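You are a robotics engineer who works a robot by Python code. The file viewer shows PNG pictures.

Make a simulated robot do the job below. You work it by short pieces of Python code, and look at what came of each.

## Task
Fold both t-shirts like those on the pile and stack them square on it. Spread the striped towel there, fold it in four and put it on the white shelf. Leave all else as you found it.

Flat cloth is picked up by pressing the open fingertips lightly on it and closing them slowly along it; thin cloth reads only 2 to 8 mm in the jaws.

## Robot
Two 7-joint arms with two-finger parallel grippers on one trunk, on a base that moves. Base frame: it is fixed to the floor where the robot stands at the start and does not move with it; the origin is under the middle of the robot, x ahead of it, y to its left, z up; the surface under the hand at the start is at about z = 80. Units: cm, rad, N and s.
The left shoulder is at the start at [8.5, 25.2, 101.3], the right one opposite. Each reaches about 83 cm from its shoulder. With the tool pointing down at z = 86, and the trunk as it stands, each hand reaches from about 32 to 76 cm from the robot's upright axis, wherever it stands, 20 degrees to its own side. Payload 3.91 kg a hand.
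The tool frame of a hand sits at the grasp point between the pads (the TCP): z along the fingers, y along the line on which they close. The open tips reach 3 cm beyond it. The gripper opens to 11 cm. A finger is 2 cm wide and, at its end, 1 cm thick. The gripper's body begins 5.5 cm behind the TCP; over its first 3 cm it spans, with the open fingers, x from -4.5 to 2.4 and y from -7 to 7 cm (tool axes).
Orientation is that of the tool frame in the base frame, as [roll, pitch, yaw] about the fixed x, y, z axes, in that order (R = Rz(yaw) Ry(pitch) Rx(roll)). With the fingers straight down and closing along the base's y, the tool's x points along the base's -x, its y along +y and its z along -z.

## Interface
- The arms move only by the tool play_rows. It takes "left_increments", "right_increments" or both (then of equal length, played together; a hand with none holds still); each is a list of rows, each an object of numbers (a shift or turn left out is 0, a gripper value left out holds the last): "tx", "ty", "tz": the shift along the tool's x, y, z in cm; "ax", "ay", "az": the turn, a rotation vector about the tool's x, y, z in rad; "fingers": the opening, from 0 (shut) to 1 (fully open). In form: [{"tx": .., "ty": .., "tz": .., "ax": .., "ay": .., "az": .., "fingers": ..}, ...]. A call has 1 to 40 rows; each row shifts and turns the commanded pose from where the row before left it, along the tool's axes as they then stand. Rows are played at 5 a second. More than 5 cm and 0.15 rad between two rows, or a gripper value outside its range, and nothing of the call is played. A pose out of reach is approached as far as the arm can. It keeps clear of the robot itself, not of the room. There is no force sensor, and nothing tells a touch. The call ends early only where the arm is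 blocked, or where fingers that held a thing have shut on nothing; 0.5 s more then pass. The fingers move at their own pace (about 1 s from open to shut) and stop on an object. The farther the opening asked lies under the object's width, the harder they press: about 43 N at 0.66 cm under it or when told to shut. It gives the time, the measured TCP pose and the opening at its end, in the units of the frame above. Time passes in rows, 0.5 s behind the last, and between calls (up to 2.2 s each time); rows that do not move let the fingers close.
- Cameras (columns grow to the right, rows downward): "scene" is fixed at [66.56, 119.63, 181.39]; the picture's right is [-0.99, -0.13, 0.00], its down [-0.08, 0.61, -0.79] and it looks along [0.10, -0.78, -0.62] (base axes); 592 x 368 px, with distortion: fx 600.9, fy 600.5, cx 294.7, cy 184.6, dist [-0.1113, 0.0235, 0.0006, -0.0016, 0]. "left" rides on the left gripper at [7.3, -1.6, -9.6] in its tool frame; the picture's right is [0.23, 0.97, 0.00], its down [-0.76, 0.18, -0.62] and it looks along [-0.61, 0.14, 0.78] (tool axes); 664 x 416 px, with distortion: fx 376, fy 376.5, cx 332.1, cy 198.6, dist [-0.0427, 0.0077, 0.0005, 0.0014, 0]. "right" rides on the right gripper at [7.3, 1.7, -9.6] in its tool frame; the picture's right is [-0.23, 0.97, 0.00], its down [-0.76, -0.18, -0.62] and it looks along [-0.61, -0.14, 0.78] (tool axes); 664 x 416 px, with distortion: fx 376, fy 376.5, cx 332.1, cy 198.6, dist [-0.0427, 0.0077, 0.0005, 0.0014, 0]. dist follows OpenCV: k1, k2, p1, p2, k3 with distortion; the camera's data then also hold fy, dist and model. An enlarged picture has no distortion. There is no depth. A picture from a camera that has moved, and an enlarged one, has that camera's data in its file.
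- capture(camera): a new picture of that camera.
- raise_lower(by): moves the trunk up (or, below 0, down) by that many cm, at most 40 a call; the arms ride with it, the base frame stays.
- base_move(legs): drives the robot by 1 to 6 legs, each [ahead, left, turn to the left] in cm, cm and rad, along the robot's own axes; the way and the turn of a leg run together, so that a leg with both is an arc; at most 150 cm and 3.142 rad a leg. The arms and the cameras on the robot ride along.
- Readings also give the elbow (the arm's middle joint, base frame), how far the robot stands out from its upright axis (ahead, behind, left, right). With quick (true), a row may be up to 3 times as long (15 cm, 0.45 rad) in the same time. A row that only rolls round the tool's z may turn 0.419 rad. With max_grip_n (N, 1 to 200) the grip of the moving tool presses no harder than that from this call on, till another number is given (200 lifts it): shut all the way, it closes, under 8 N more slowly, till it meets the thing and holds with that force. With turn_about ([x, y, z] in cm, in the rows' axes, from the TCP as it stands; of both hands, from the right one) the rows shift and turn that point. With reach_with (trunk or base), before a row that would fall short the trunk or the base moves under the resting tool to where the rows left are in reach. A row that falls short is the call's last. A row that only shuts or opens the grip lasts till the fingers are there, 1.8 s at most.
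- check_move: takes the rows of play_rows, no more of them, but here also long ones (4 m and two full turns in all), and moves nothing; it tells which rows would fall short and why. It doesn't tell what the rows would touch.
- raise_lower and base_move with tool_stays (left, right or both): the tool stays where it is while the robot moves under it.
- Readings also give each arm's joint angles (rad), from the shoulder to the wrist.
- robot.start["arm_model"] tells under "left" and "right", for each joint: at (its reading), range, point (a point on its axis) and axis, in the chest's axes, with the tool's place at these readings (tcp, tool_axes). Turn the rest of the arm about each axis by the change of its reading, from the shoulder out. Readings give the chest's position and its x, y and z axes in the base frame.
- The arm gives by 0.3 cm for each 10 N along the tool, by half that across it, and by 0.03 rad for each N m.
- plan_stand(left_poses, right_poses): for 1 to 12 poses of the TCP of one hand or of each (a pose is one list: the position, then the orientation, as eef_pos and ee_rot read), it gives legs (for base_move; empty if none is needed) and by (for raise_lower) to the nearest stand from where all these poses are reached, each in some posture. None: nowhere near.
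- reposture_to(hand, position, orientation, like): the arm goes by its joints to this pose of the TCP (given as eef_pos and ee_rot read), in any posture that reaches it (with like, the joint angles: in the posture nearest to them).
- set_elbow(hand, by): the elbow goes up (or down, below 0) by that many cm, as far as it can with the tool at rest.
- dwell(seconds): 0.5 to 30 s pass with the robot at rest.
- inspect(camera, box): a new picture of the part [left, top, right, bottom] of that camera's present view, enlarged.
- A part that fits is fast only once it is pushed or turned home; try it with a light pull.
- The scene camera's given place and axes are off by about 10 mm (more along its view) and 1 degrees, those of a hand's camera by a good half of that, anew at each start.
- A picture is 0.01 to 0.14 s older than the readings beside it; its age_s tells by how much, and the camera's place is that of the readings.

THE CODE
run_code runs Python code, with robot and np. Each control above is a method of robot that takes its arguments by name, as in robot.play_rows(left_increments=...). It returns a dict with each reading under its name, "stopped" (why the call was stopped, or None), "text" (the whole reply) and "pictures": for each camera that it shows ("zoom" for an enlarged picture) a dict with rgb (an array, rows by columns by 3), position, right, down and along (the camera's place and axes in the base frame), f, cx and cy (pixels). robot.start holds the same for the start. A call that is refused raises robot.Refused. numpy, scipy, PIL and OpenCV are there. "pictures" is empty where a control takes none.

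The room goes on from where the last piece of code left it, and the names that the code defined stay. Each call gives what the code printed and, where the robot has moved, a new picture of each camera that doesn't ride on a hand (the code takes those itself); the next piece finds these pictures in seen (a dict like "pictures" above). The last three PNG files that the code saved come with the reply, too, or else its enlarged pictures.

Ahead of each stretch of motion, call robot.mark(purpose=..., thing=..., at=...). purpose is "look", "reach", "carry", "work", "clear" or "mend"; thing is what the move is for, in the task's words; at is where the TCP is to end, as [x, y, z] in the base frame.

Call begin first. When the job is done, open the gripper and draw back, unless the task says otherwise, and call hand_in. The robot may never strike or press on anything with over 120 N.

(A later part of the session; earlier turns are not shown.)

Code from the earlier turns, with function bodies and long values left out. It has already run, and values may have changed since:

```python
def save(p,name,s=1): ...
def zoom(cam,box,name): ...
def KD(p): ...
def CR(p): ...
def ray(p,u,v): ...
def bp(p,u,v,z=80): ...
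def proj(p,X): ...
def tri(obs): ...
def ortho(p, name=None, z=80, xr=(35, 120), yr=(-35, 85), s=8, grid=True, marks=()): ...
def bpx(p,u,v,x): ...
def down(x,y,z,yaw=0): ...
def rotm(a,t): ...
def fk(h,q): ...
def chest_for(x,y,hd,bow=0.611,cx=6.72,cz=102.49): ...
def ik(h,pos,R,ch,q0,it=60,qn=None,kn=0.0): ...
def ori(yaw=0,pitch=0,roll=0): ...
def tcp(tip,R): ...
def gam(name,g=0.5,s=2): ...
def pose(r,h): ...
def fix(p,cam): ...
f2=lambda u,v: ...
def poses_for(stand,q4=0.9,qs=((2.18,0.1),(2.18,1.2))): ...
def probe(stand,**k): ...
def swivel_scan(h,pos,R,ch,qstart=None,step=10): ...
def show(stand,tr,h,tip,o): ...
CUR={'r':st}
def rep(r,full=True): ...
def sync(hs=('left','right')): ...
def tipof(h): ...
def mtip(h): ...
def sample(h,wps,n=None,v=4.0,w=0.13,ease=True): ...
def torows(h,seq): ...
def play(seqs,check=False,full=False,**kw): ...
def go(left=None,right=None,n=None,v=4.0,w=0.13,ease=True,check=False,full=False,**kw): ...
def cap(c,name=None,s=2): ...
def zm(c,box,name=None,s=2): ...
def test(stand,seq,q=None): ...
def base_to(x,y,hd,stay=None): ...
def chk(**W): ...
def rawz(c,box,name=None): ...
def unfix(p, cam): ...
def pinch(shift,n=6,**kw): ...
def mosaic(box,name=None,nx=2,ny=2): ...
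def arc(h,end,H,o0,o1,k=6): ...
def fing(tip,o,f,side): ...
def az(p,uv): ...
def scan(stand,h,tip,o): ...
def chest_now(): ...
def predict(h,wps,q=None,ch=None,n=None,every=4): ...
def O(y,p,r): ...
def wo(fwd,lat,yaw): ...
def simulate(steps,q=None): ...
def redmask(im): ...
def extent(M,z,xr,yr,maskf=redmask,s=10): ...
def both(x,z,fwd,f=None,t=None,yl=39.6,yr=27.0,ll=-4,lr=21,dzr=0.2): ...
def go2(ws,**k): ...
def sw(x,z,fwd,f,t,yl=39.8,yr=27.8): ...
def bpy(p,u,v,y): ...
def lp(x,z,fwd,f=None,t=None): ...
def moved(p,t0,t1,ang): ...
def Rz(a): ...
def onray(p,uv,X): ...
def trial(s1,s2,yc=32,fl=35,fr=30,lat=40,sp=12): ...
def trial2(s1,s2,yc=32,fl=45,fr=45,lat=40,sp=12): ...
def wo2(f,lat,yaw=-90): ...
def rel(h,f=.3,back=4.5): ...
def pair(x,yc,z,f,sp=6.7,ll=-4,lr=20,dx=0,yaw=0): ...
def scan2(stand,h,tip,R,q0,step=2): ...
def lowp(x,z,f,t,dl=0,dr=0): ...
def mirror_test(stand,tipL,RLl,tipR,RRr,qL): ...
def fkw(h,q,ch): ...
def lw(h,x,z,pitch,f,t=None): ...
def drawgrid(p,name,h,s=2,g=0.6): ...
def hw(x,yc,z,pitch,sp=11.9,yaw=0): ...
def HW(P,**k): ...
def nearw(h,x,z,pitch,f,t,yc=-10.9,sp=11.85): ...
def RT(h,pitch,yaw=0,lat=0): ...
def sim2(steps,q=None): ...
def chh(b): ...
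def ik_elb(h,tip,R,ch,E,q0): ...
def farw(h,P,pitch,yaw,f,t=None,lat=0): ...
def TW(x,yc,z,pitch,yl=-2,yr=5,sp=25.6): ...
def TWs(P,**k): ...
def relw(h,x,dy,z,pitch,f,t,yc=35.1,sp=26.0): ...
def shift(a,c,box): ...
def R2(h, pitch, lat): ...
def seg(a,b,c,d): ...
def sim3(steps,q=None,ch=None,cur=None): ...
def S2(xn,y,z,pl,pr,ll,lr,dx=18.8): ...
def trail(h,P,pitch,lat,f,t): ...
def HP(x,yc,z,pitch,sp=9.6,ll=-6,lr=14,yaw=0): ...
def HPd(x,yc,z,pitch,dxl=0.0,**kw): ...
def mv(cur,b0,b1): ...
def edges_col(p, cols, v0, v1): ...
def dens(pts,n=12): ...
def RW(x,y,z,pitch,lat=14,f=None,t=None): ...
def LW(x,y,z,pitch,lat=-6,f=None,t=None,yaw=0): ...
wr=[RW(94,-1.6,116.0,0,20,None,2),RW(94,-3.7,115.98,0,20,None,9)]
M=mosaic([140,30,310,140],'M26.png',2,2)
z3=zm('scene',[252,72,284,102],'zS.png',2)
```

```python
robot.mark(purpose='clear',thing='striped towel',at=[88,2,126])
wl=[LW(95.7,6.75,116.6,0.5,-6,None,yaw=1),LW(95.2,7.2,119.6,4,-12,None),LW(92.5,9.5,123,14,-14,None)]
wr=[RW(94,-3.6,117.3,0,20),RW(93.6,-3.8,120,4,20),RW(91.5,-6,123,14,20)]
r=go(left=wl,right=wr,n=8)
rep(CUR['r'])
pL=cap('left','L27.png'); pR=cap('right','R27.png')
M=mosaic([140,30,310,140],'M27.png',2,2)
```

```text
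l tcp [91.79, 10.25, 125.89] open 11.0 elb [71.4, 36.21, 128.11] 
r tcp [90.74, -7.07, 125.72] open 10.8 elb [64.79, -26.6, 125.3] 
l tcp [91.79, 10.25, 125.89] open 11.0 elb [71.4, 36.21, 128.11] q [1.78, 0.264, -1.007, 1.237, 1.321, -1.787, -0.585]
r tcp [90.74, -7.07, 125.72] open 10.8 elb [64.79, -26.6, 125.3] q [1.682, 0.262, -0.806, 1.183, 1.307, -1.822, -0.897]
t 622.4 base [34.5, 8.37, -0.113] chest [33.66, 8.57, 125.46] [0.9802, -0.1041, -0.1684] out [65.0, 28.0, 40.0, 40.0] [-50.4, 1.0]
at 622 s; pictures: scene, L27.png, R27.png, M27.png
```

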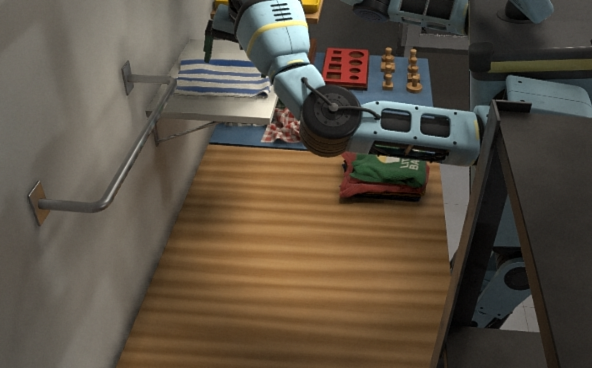

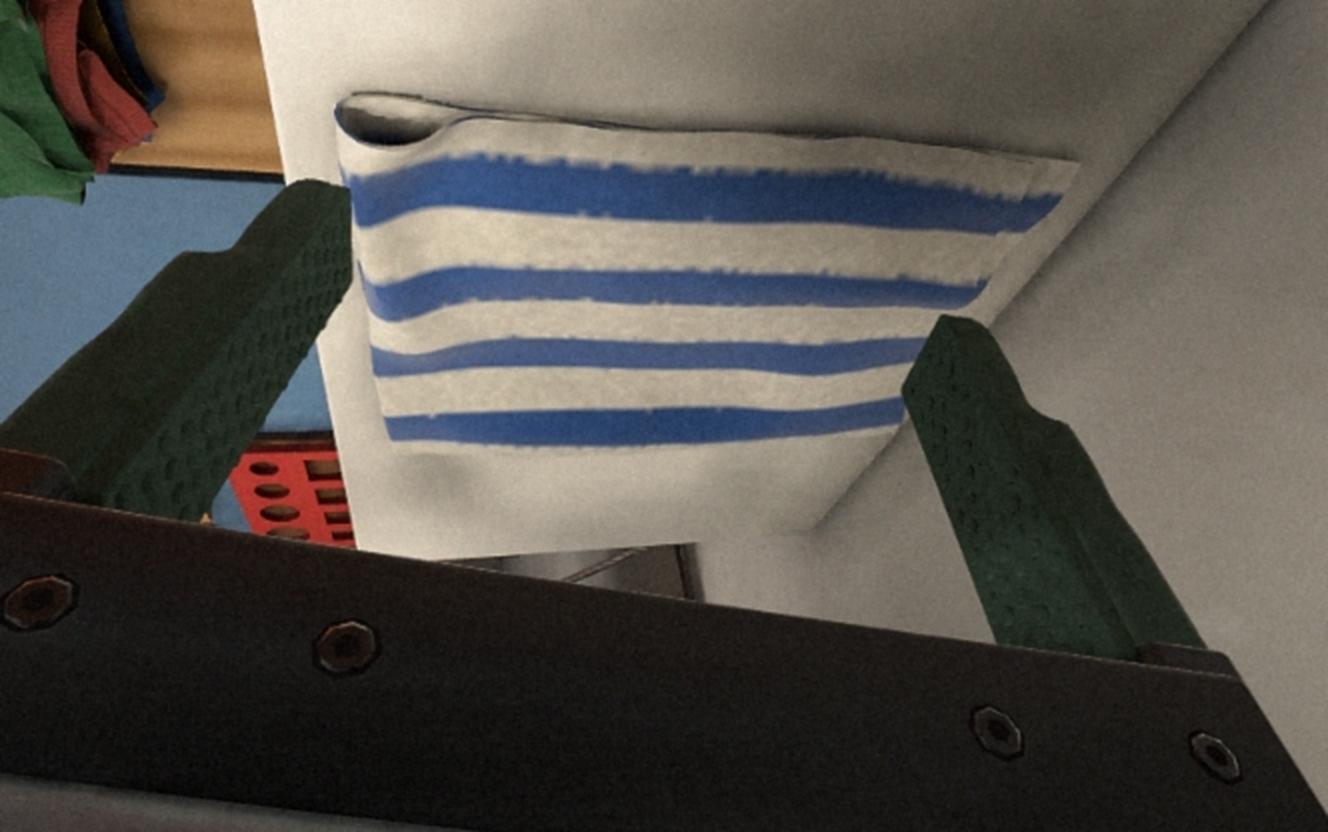

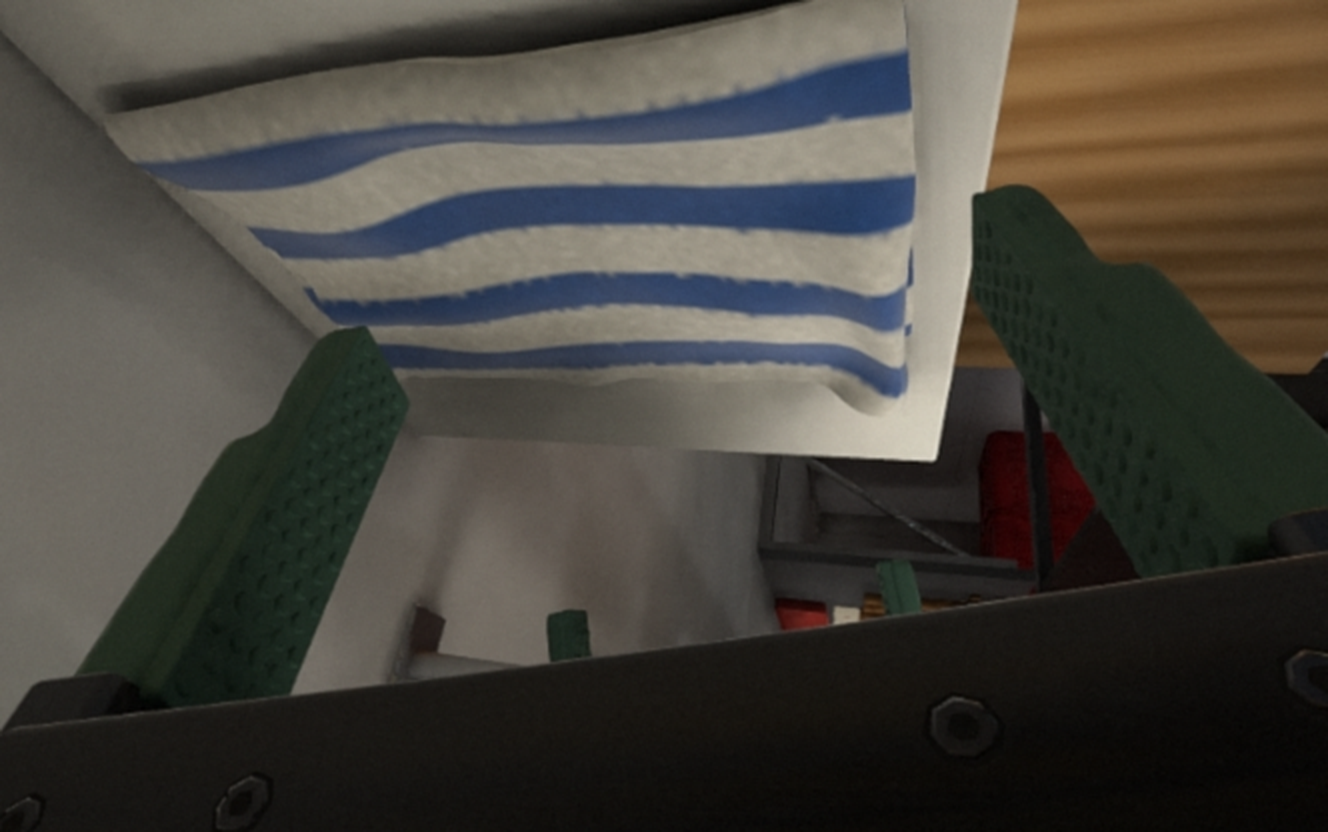

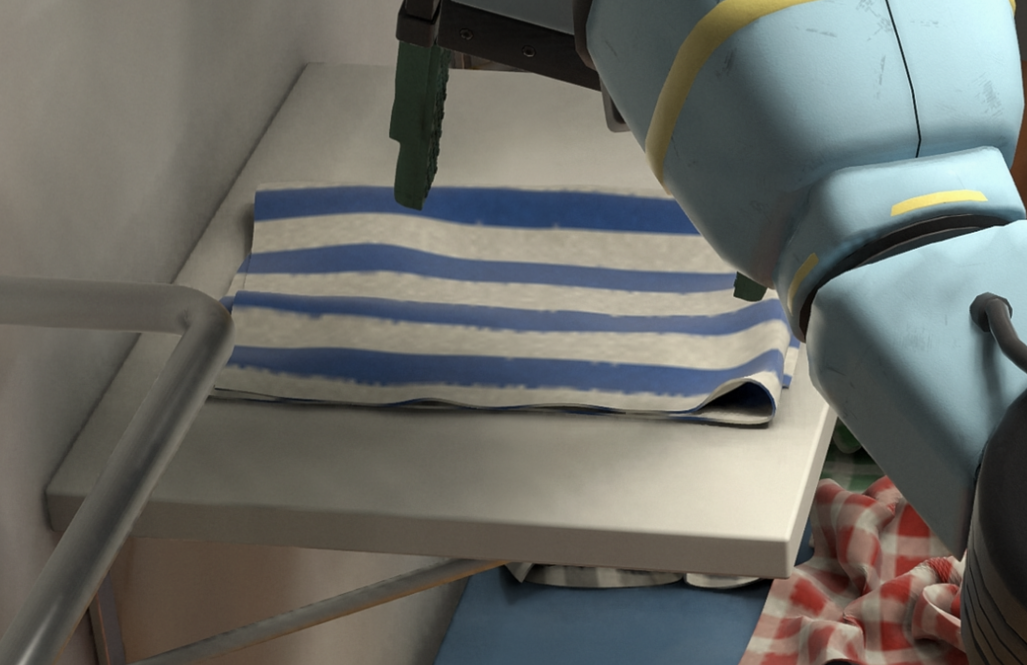

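```python
print('far spine',tri([(M,257,186),(pR,*f2(106,118))]), tri([(M,256,193),(pR,*f2(135,163))]))
print('near blue edge',tri([(pL,*f2(392,439)),(pR,*f2(906,53))]))
for nm,p,(u,v),z in (('near spine R',pR,(903,0),115.8),('far spine R',pR,(106,115),115.8),('near open L',pL,(352,94),115.2),('far open L',pL,(1080,162),115.3),('L4 far',pL,(1035,160),115.5),('bottom end R',pR,(908,335),115.5),('mid spine',pR,(500,55),115.9)):
    print(nm,np.round(bp(p,*f2(u,v),z),1))
print('shelf corners',np.round(bp(pR,*f2(936,460),115.0),1),np.round(bp(pR,*f2(412,435),115.0),1),np.round(bp(pL,*f2(815,528),115.0),1))
zl=zm('left',[150,20,560,250],'zL.png',2)
```

```text
far spine (array([109.91,  -6.17, 115.75]), [0.091772379503567, 0.09177237950351488]) (array([109.6 ,  -4.86, 116.23]), [0.2132765473146376, 0.21327654731463144])
near blue edge (array([ 86.91,  -6.18, 116.39]), [0.05149617837614544, 0.051496178376112846])
near spine R [ 87.1  -7.  115.8]
far spine R [109.9  -6.3 115.8]
near open L [ 86.6   7.9 115.2]
far open L [108.9   8.2 115.3]
L4 far [106.9   8.2 115.5]
bottom end R [ 86.4   5.4 115.5]
mid spine [ 96.3  -6.8 115.9]
shelf corners [ 84.6  15.9 115. ] [112.2  16.1 115. ] [111.5 -20.4 115. ]
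at 622 s; pictures: zL.png
```

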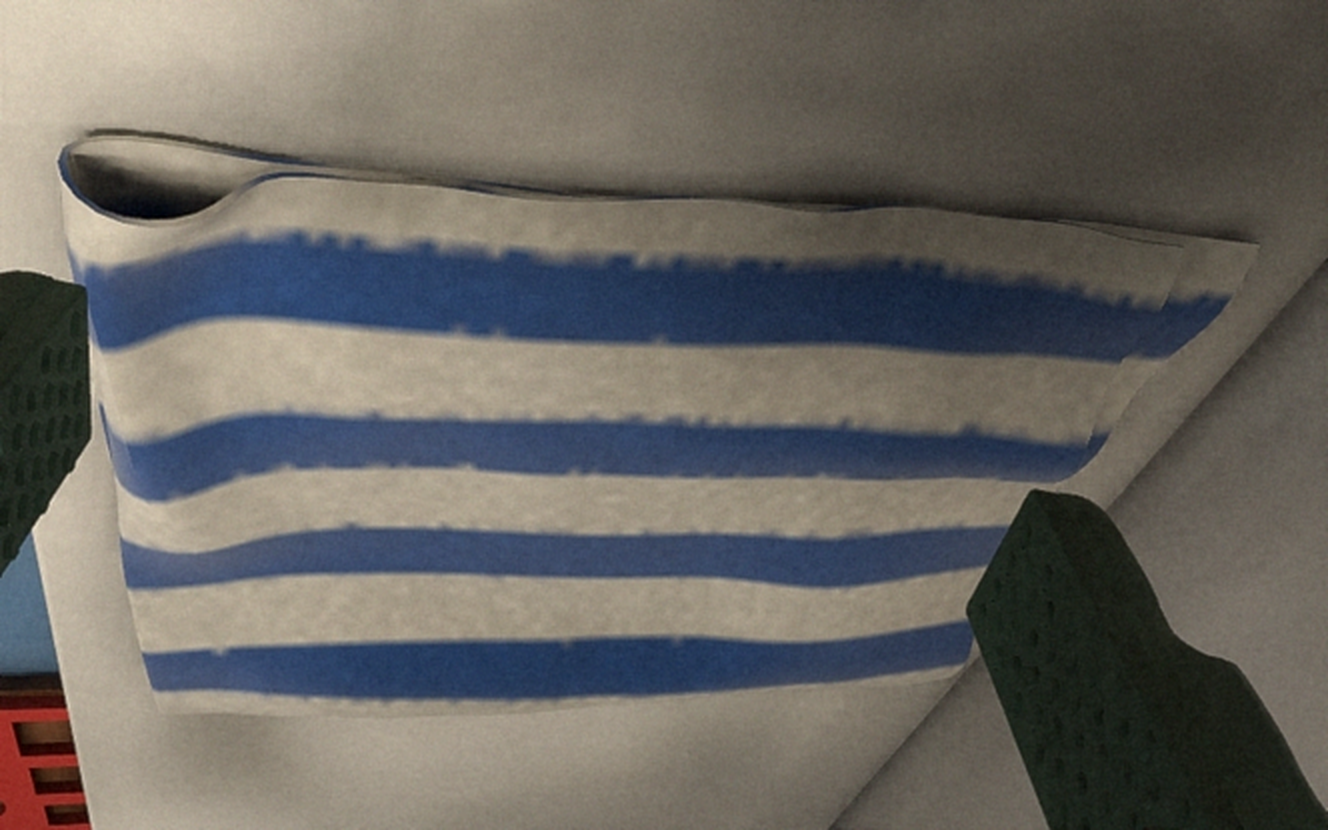

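```python
wl=[LW(83,11.5,125,28,-14,None),LW(74,14,124,40,-14,None)]
wr=[RW(82.5,-7,125,28,20),RW(73,-8,124,40,20)]
_=sim3([{'left':a[:2],'right':b[:2]} for a,b in zip(wl,wr)])
```

```text
l [ 83.   11.5 125. ] elb [ 70.  42. 127.] max [71. 42.] wr [ 73.  17. 144.] q [ 1.74  0.45 -0.97  1.87  1.27 -1.84 -0.25] 
r [ 82.5  -7.  125. ] elb [ 62. -33. 122.] max [ 64. -28.] wr [ 73. -15. 143.] q [ 1.55  0.48 -0.71  1.83  1.3  -1.81 -0.63] 
   gap arm 27.2 hands 20.6
l [ 74.  14. 124.] elb [ 69.  45. 126.] max [70. 45.] wr [ 60.  19. 140.] q [ 1.72  0.54 -0.95  2.35  1.22 -1.93  0.03] 
r [ 73.  -8. 124.] elb [ 58. -38. 119.] max [ 61. -34.] wr [ 60. -16. 140.] q [ 1.43  0.65 -0.61  2.34  1.28 -1.8  -0.42] 
   gap arm 30.0 hands 23.6
at 622 s; pictures: none, as the robot has not moved
```

```python
robot.mark(purpose='clear',thing='striped towel',at=[71.6,3,126.2])
r=go(left=wl,right=wr,n=9)
rep(CUR['r'])
pL=cap('left','L28.png')
M=mosaic([140,30,310,140],'M28.png',2,2)
P=mosaic([320,110,450,220],'P28.png',2,2)
```

```text
l tcp [72.07, 14.74, 126.27] open 11.0 elb [67.89, 47.6, 130.98] 
r tcp [71.13, -9.01, 126.12] open 10.8 elb [56.9, -39.59, 120.6] 
l tcp [72.07, 14.74, 126.27] open 11.0 elb [67.89, 47.6, 130.98] q [1.906, 0.625, -1.14, 2.353, 1.3, -1.763, 0.093]
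r tcp [71.13, -9.01, 126.12] open 10.8 elb [56.9, -39.59, 120.6] q [1.485, 0.709, -0.691, 2.346, 1.304, -1.723, -0.393]
t 624.7 base [34.5, 8.37, -0.113] chest [33.64, 8.57, 125.43] [0.98, -0.1041, -0.1694] out [45.0, 28.0, 50.0, 53.0] [-50.4, 1.0]
at 625 s; pictures: scene, L28.png, M28.png, P28.png
```

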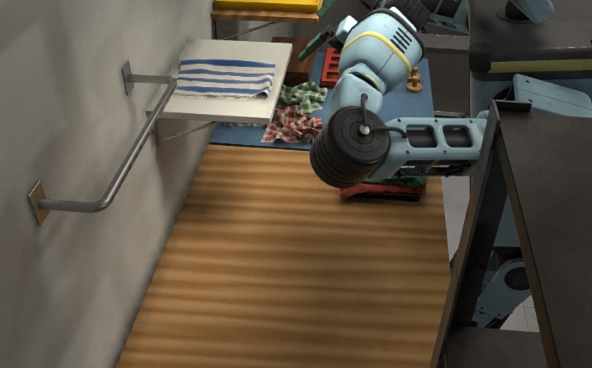

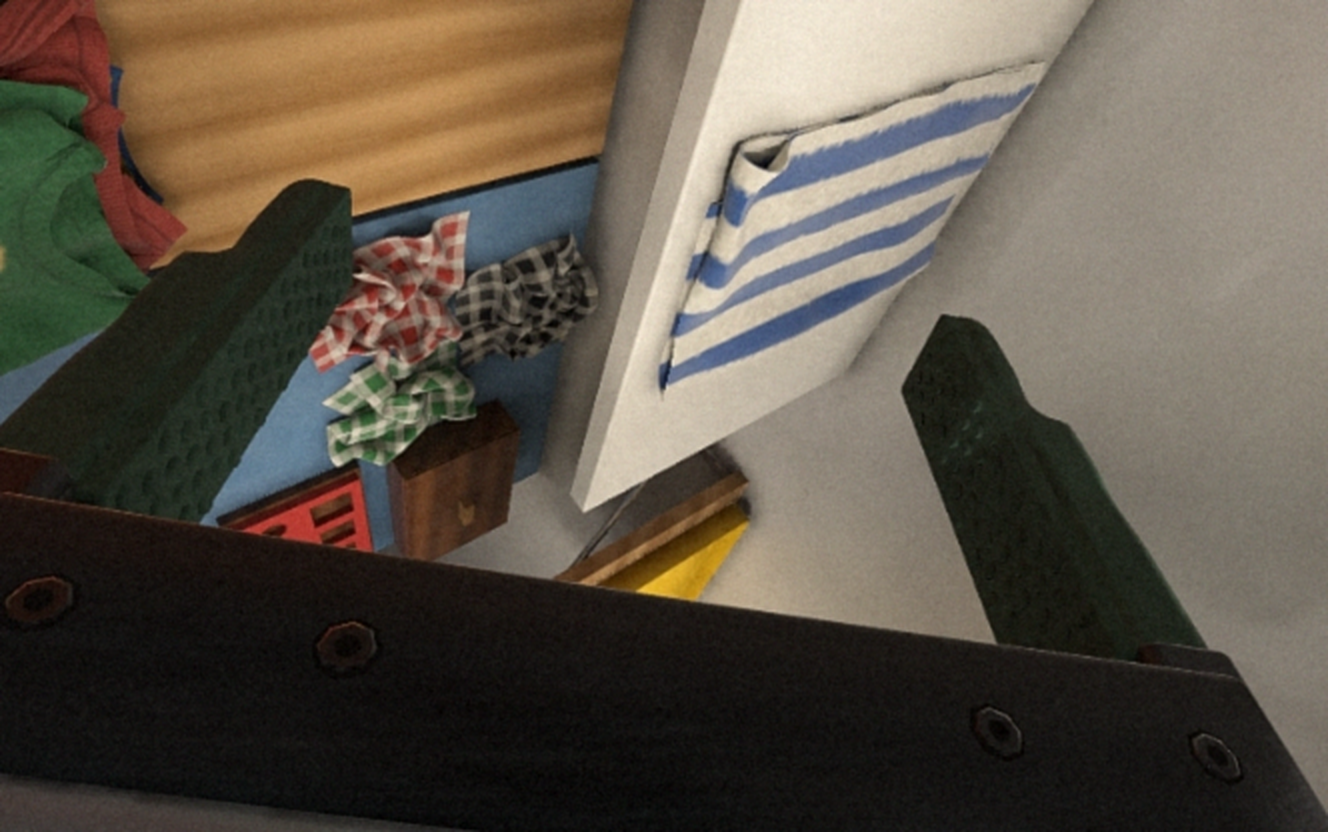

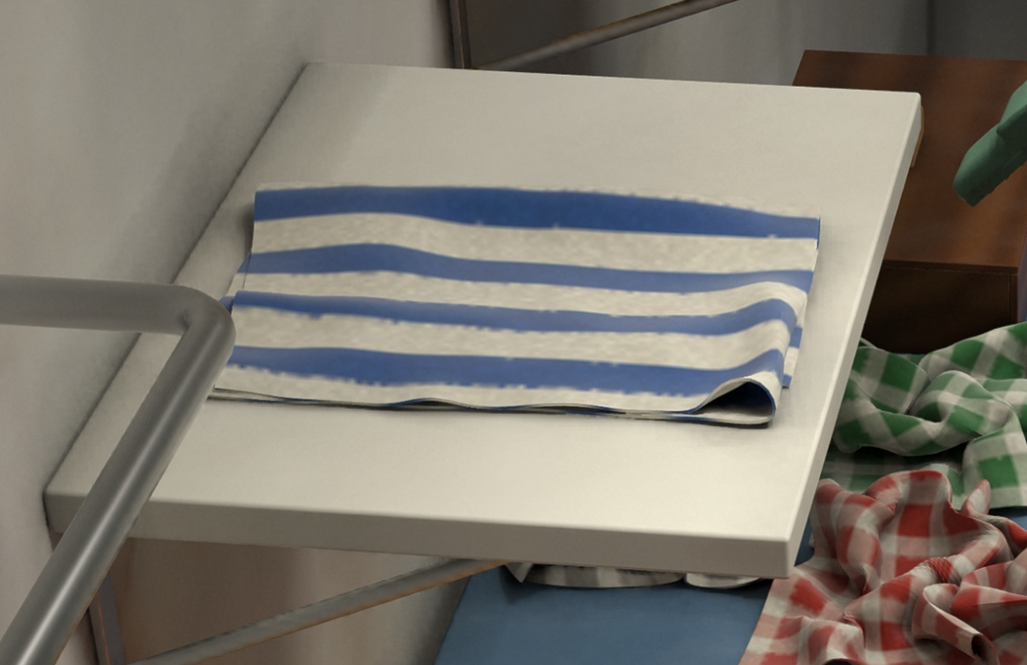

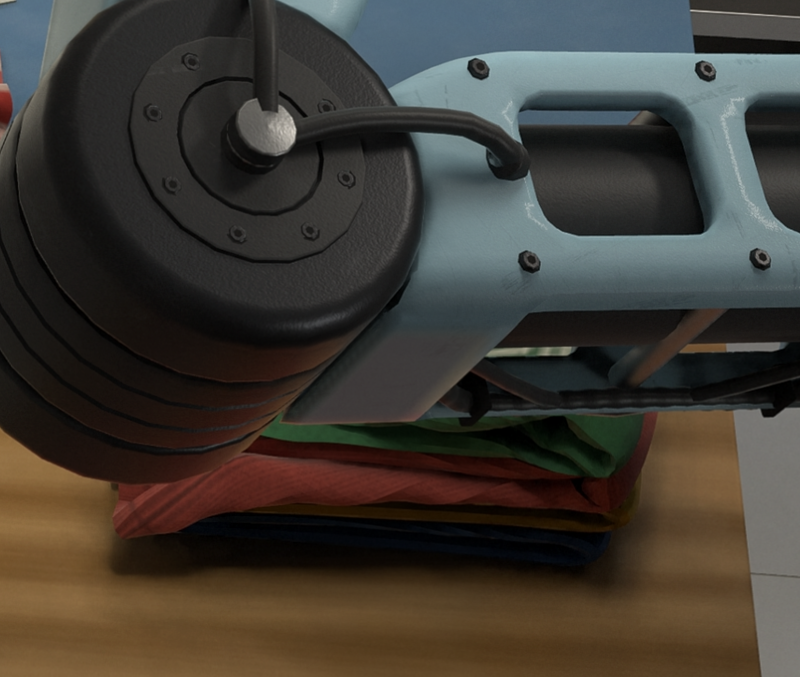

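Request:
hand_in()

```text
Handed in.
```

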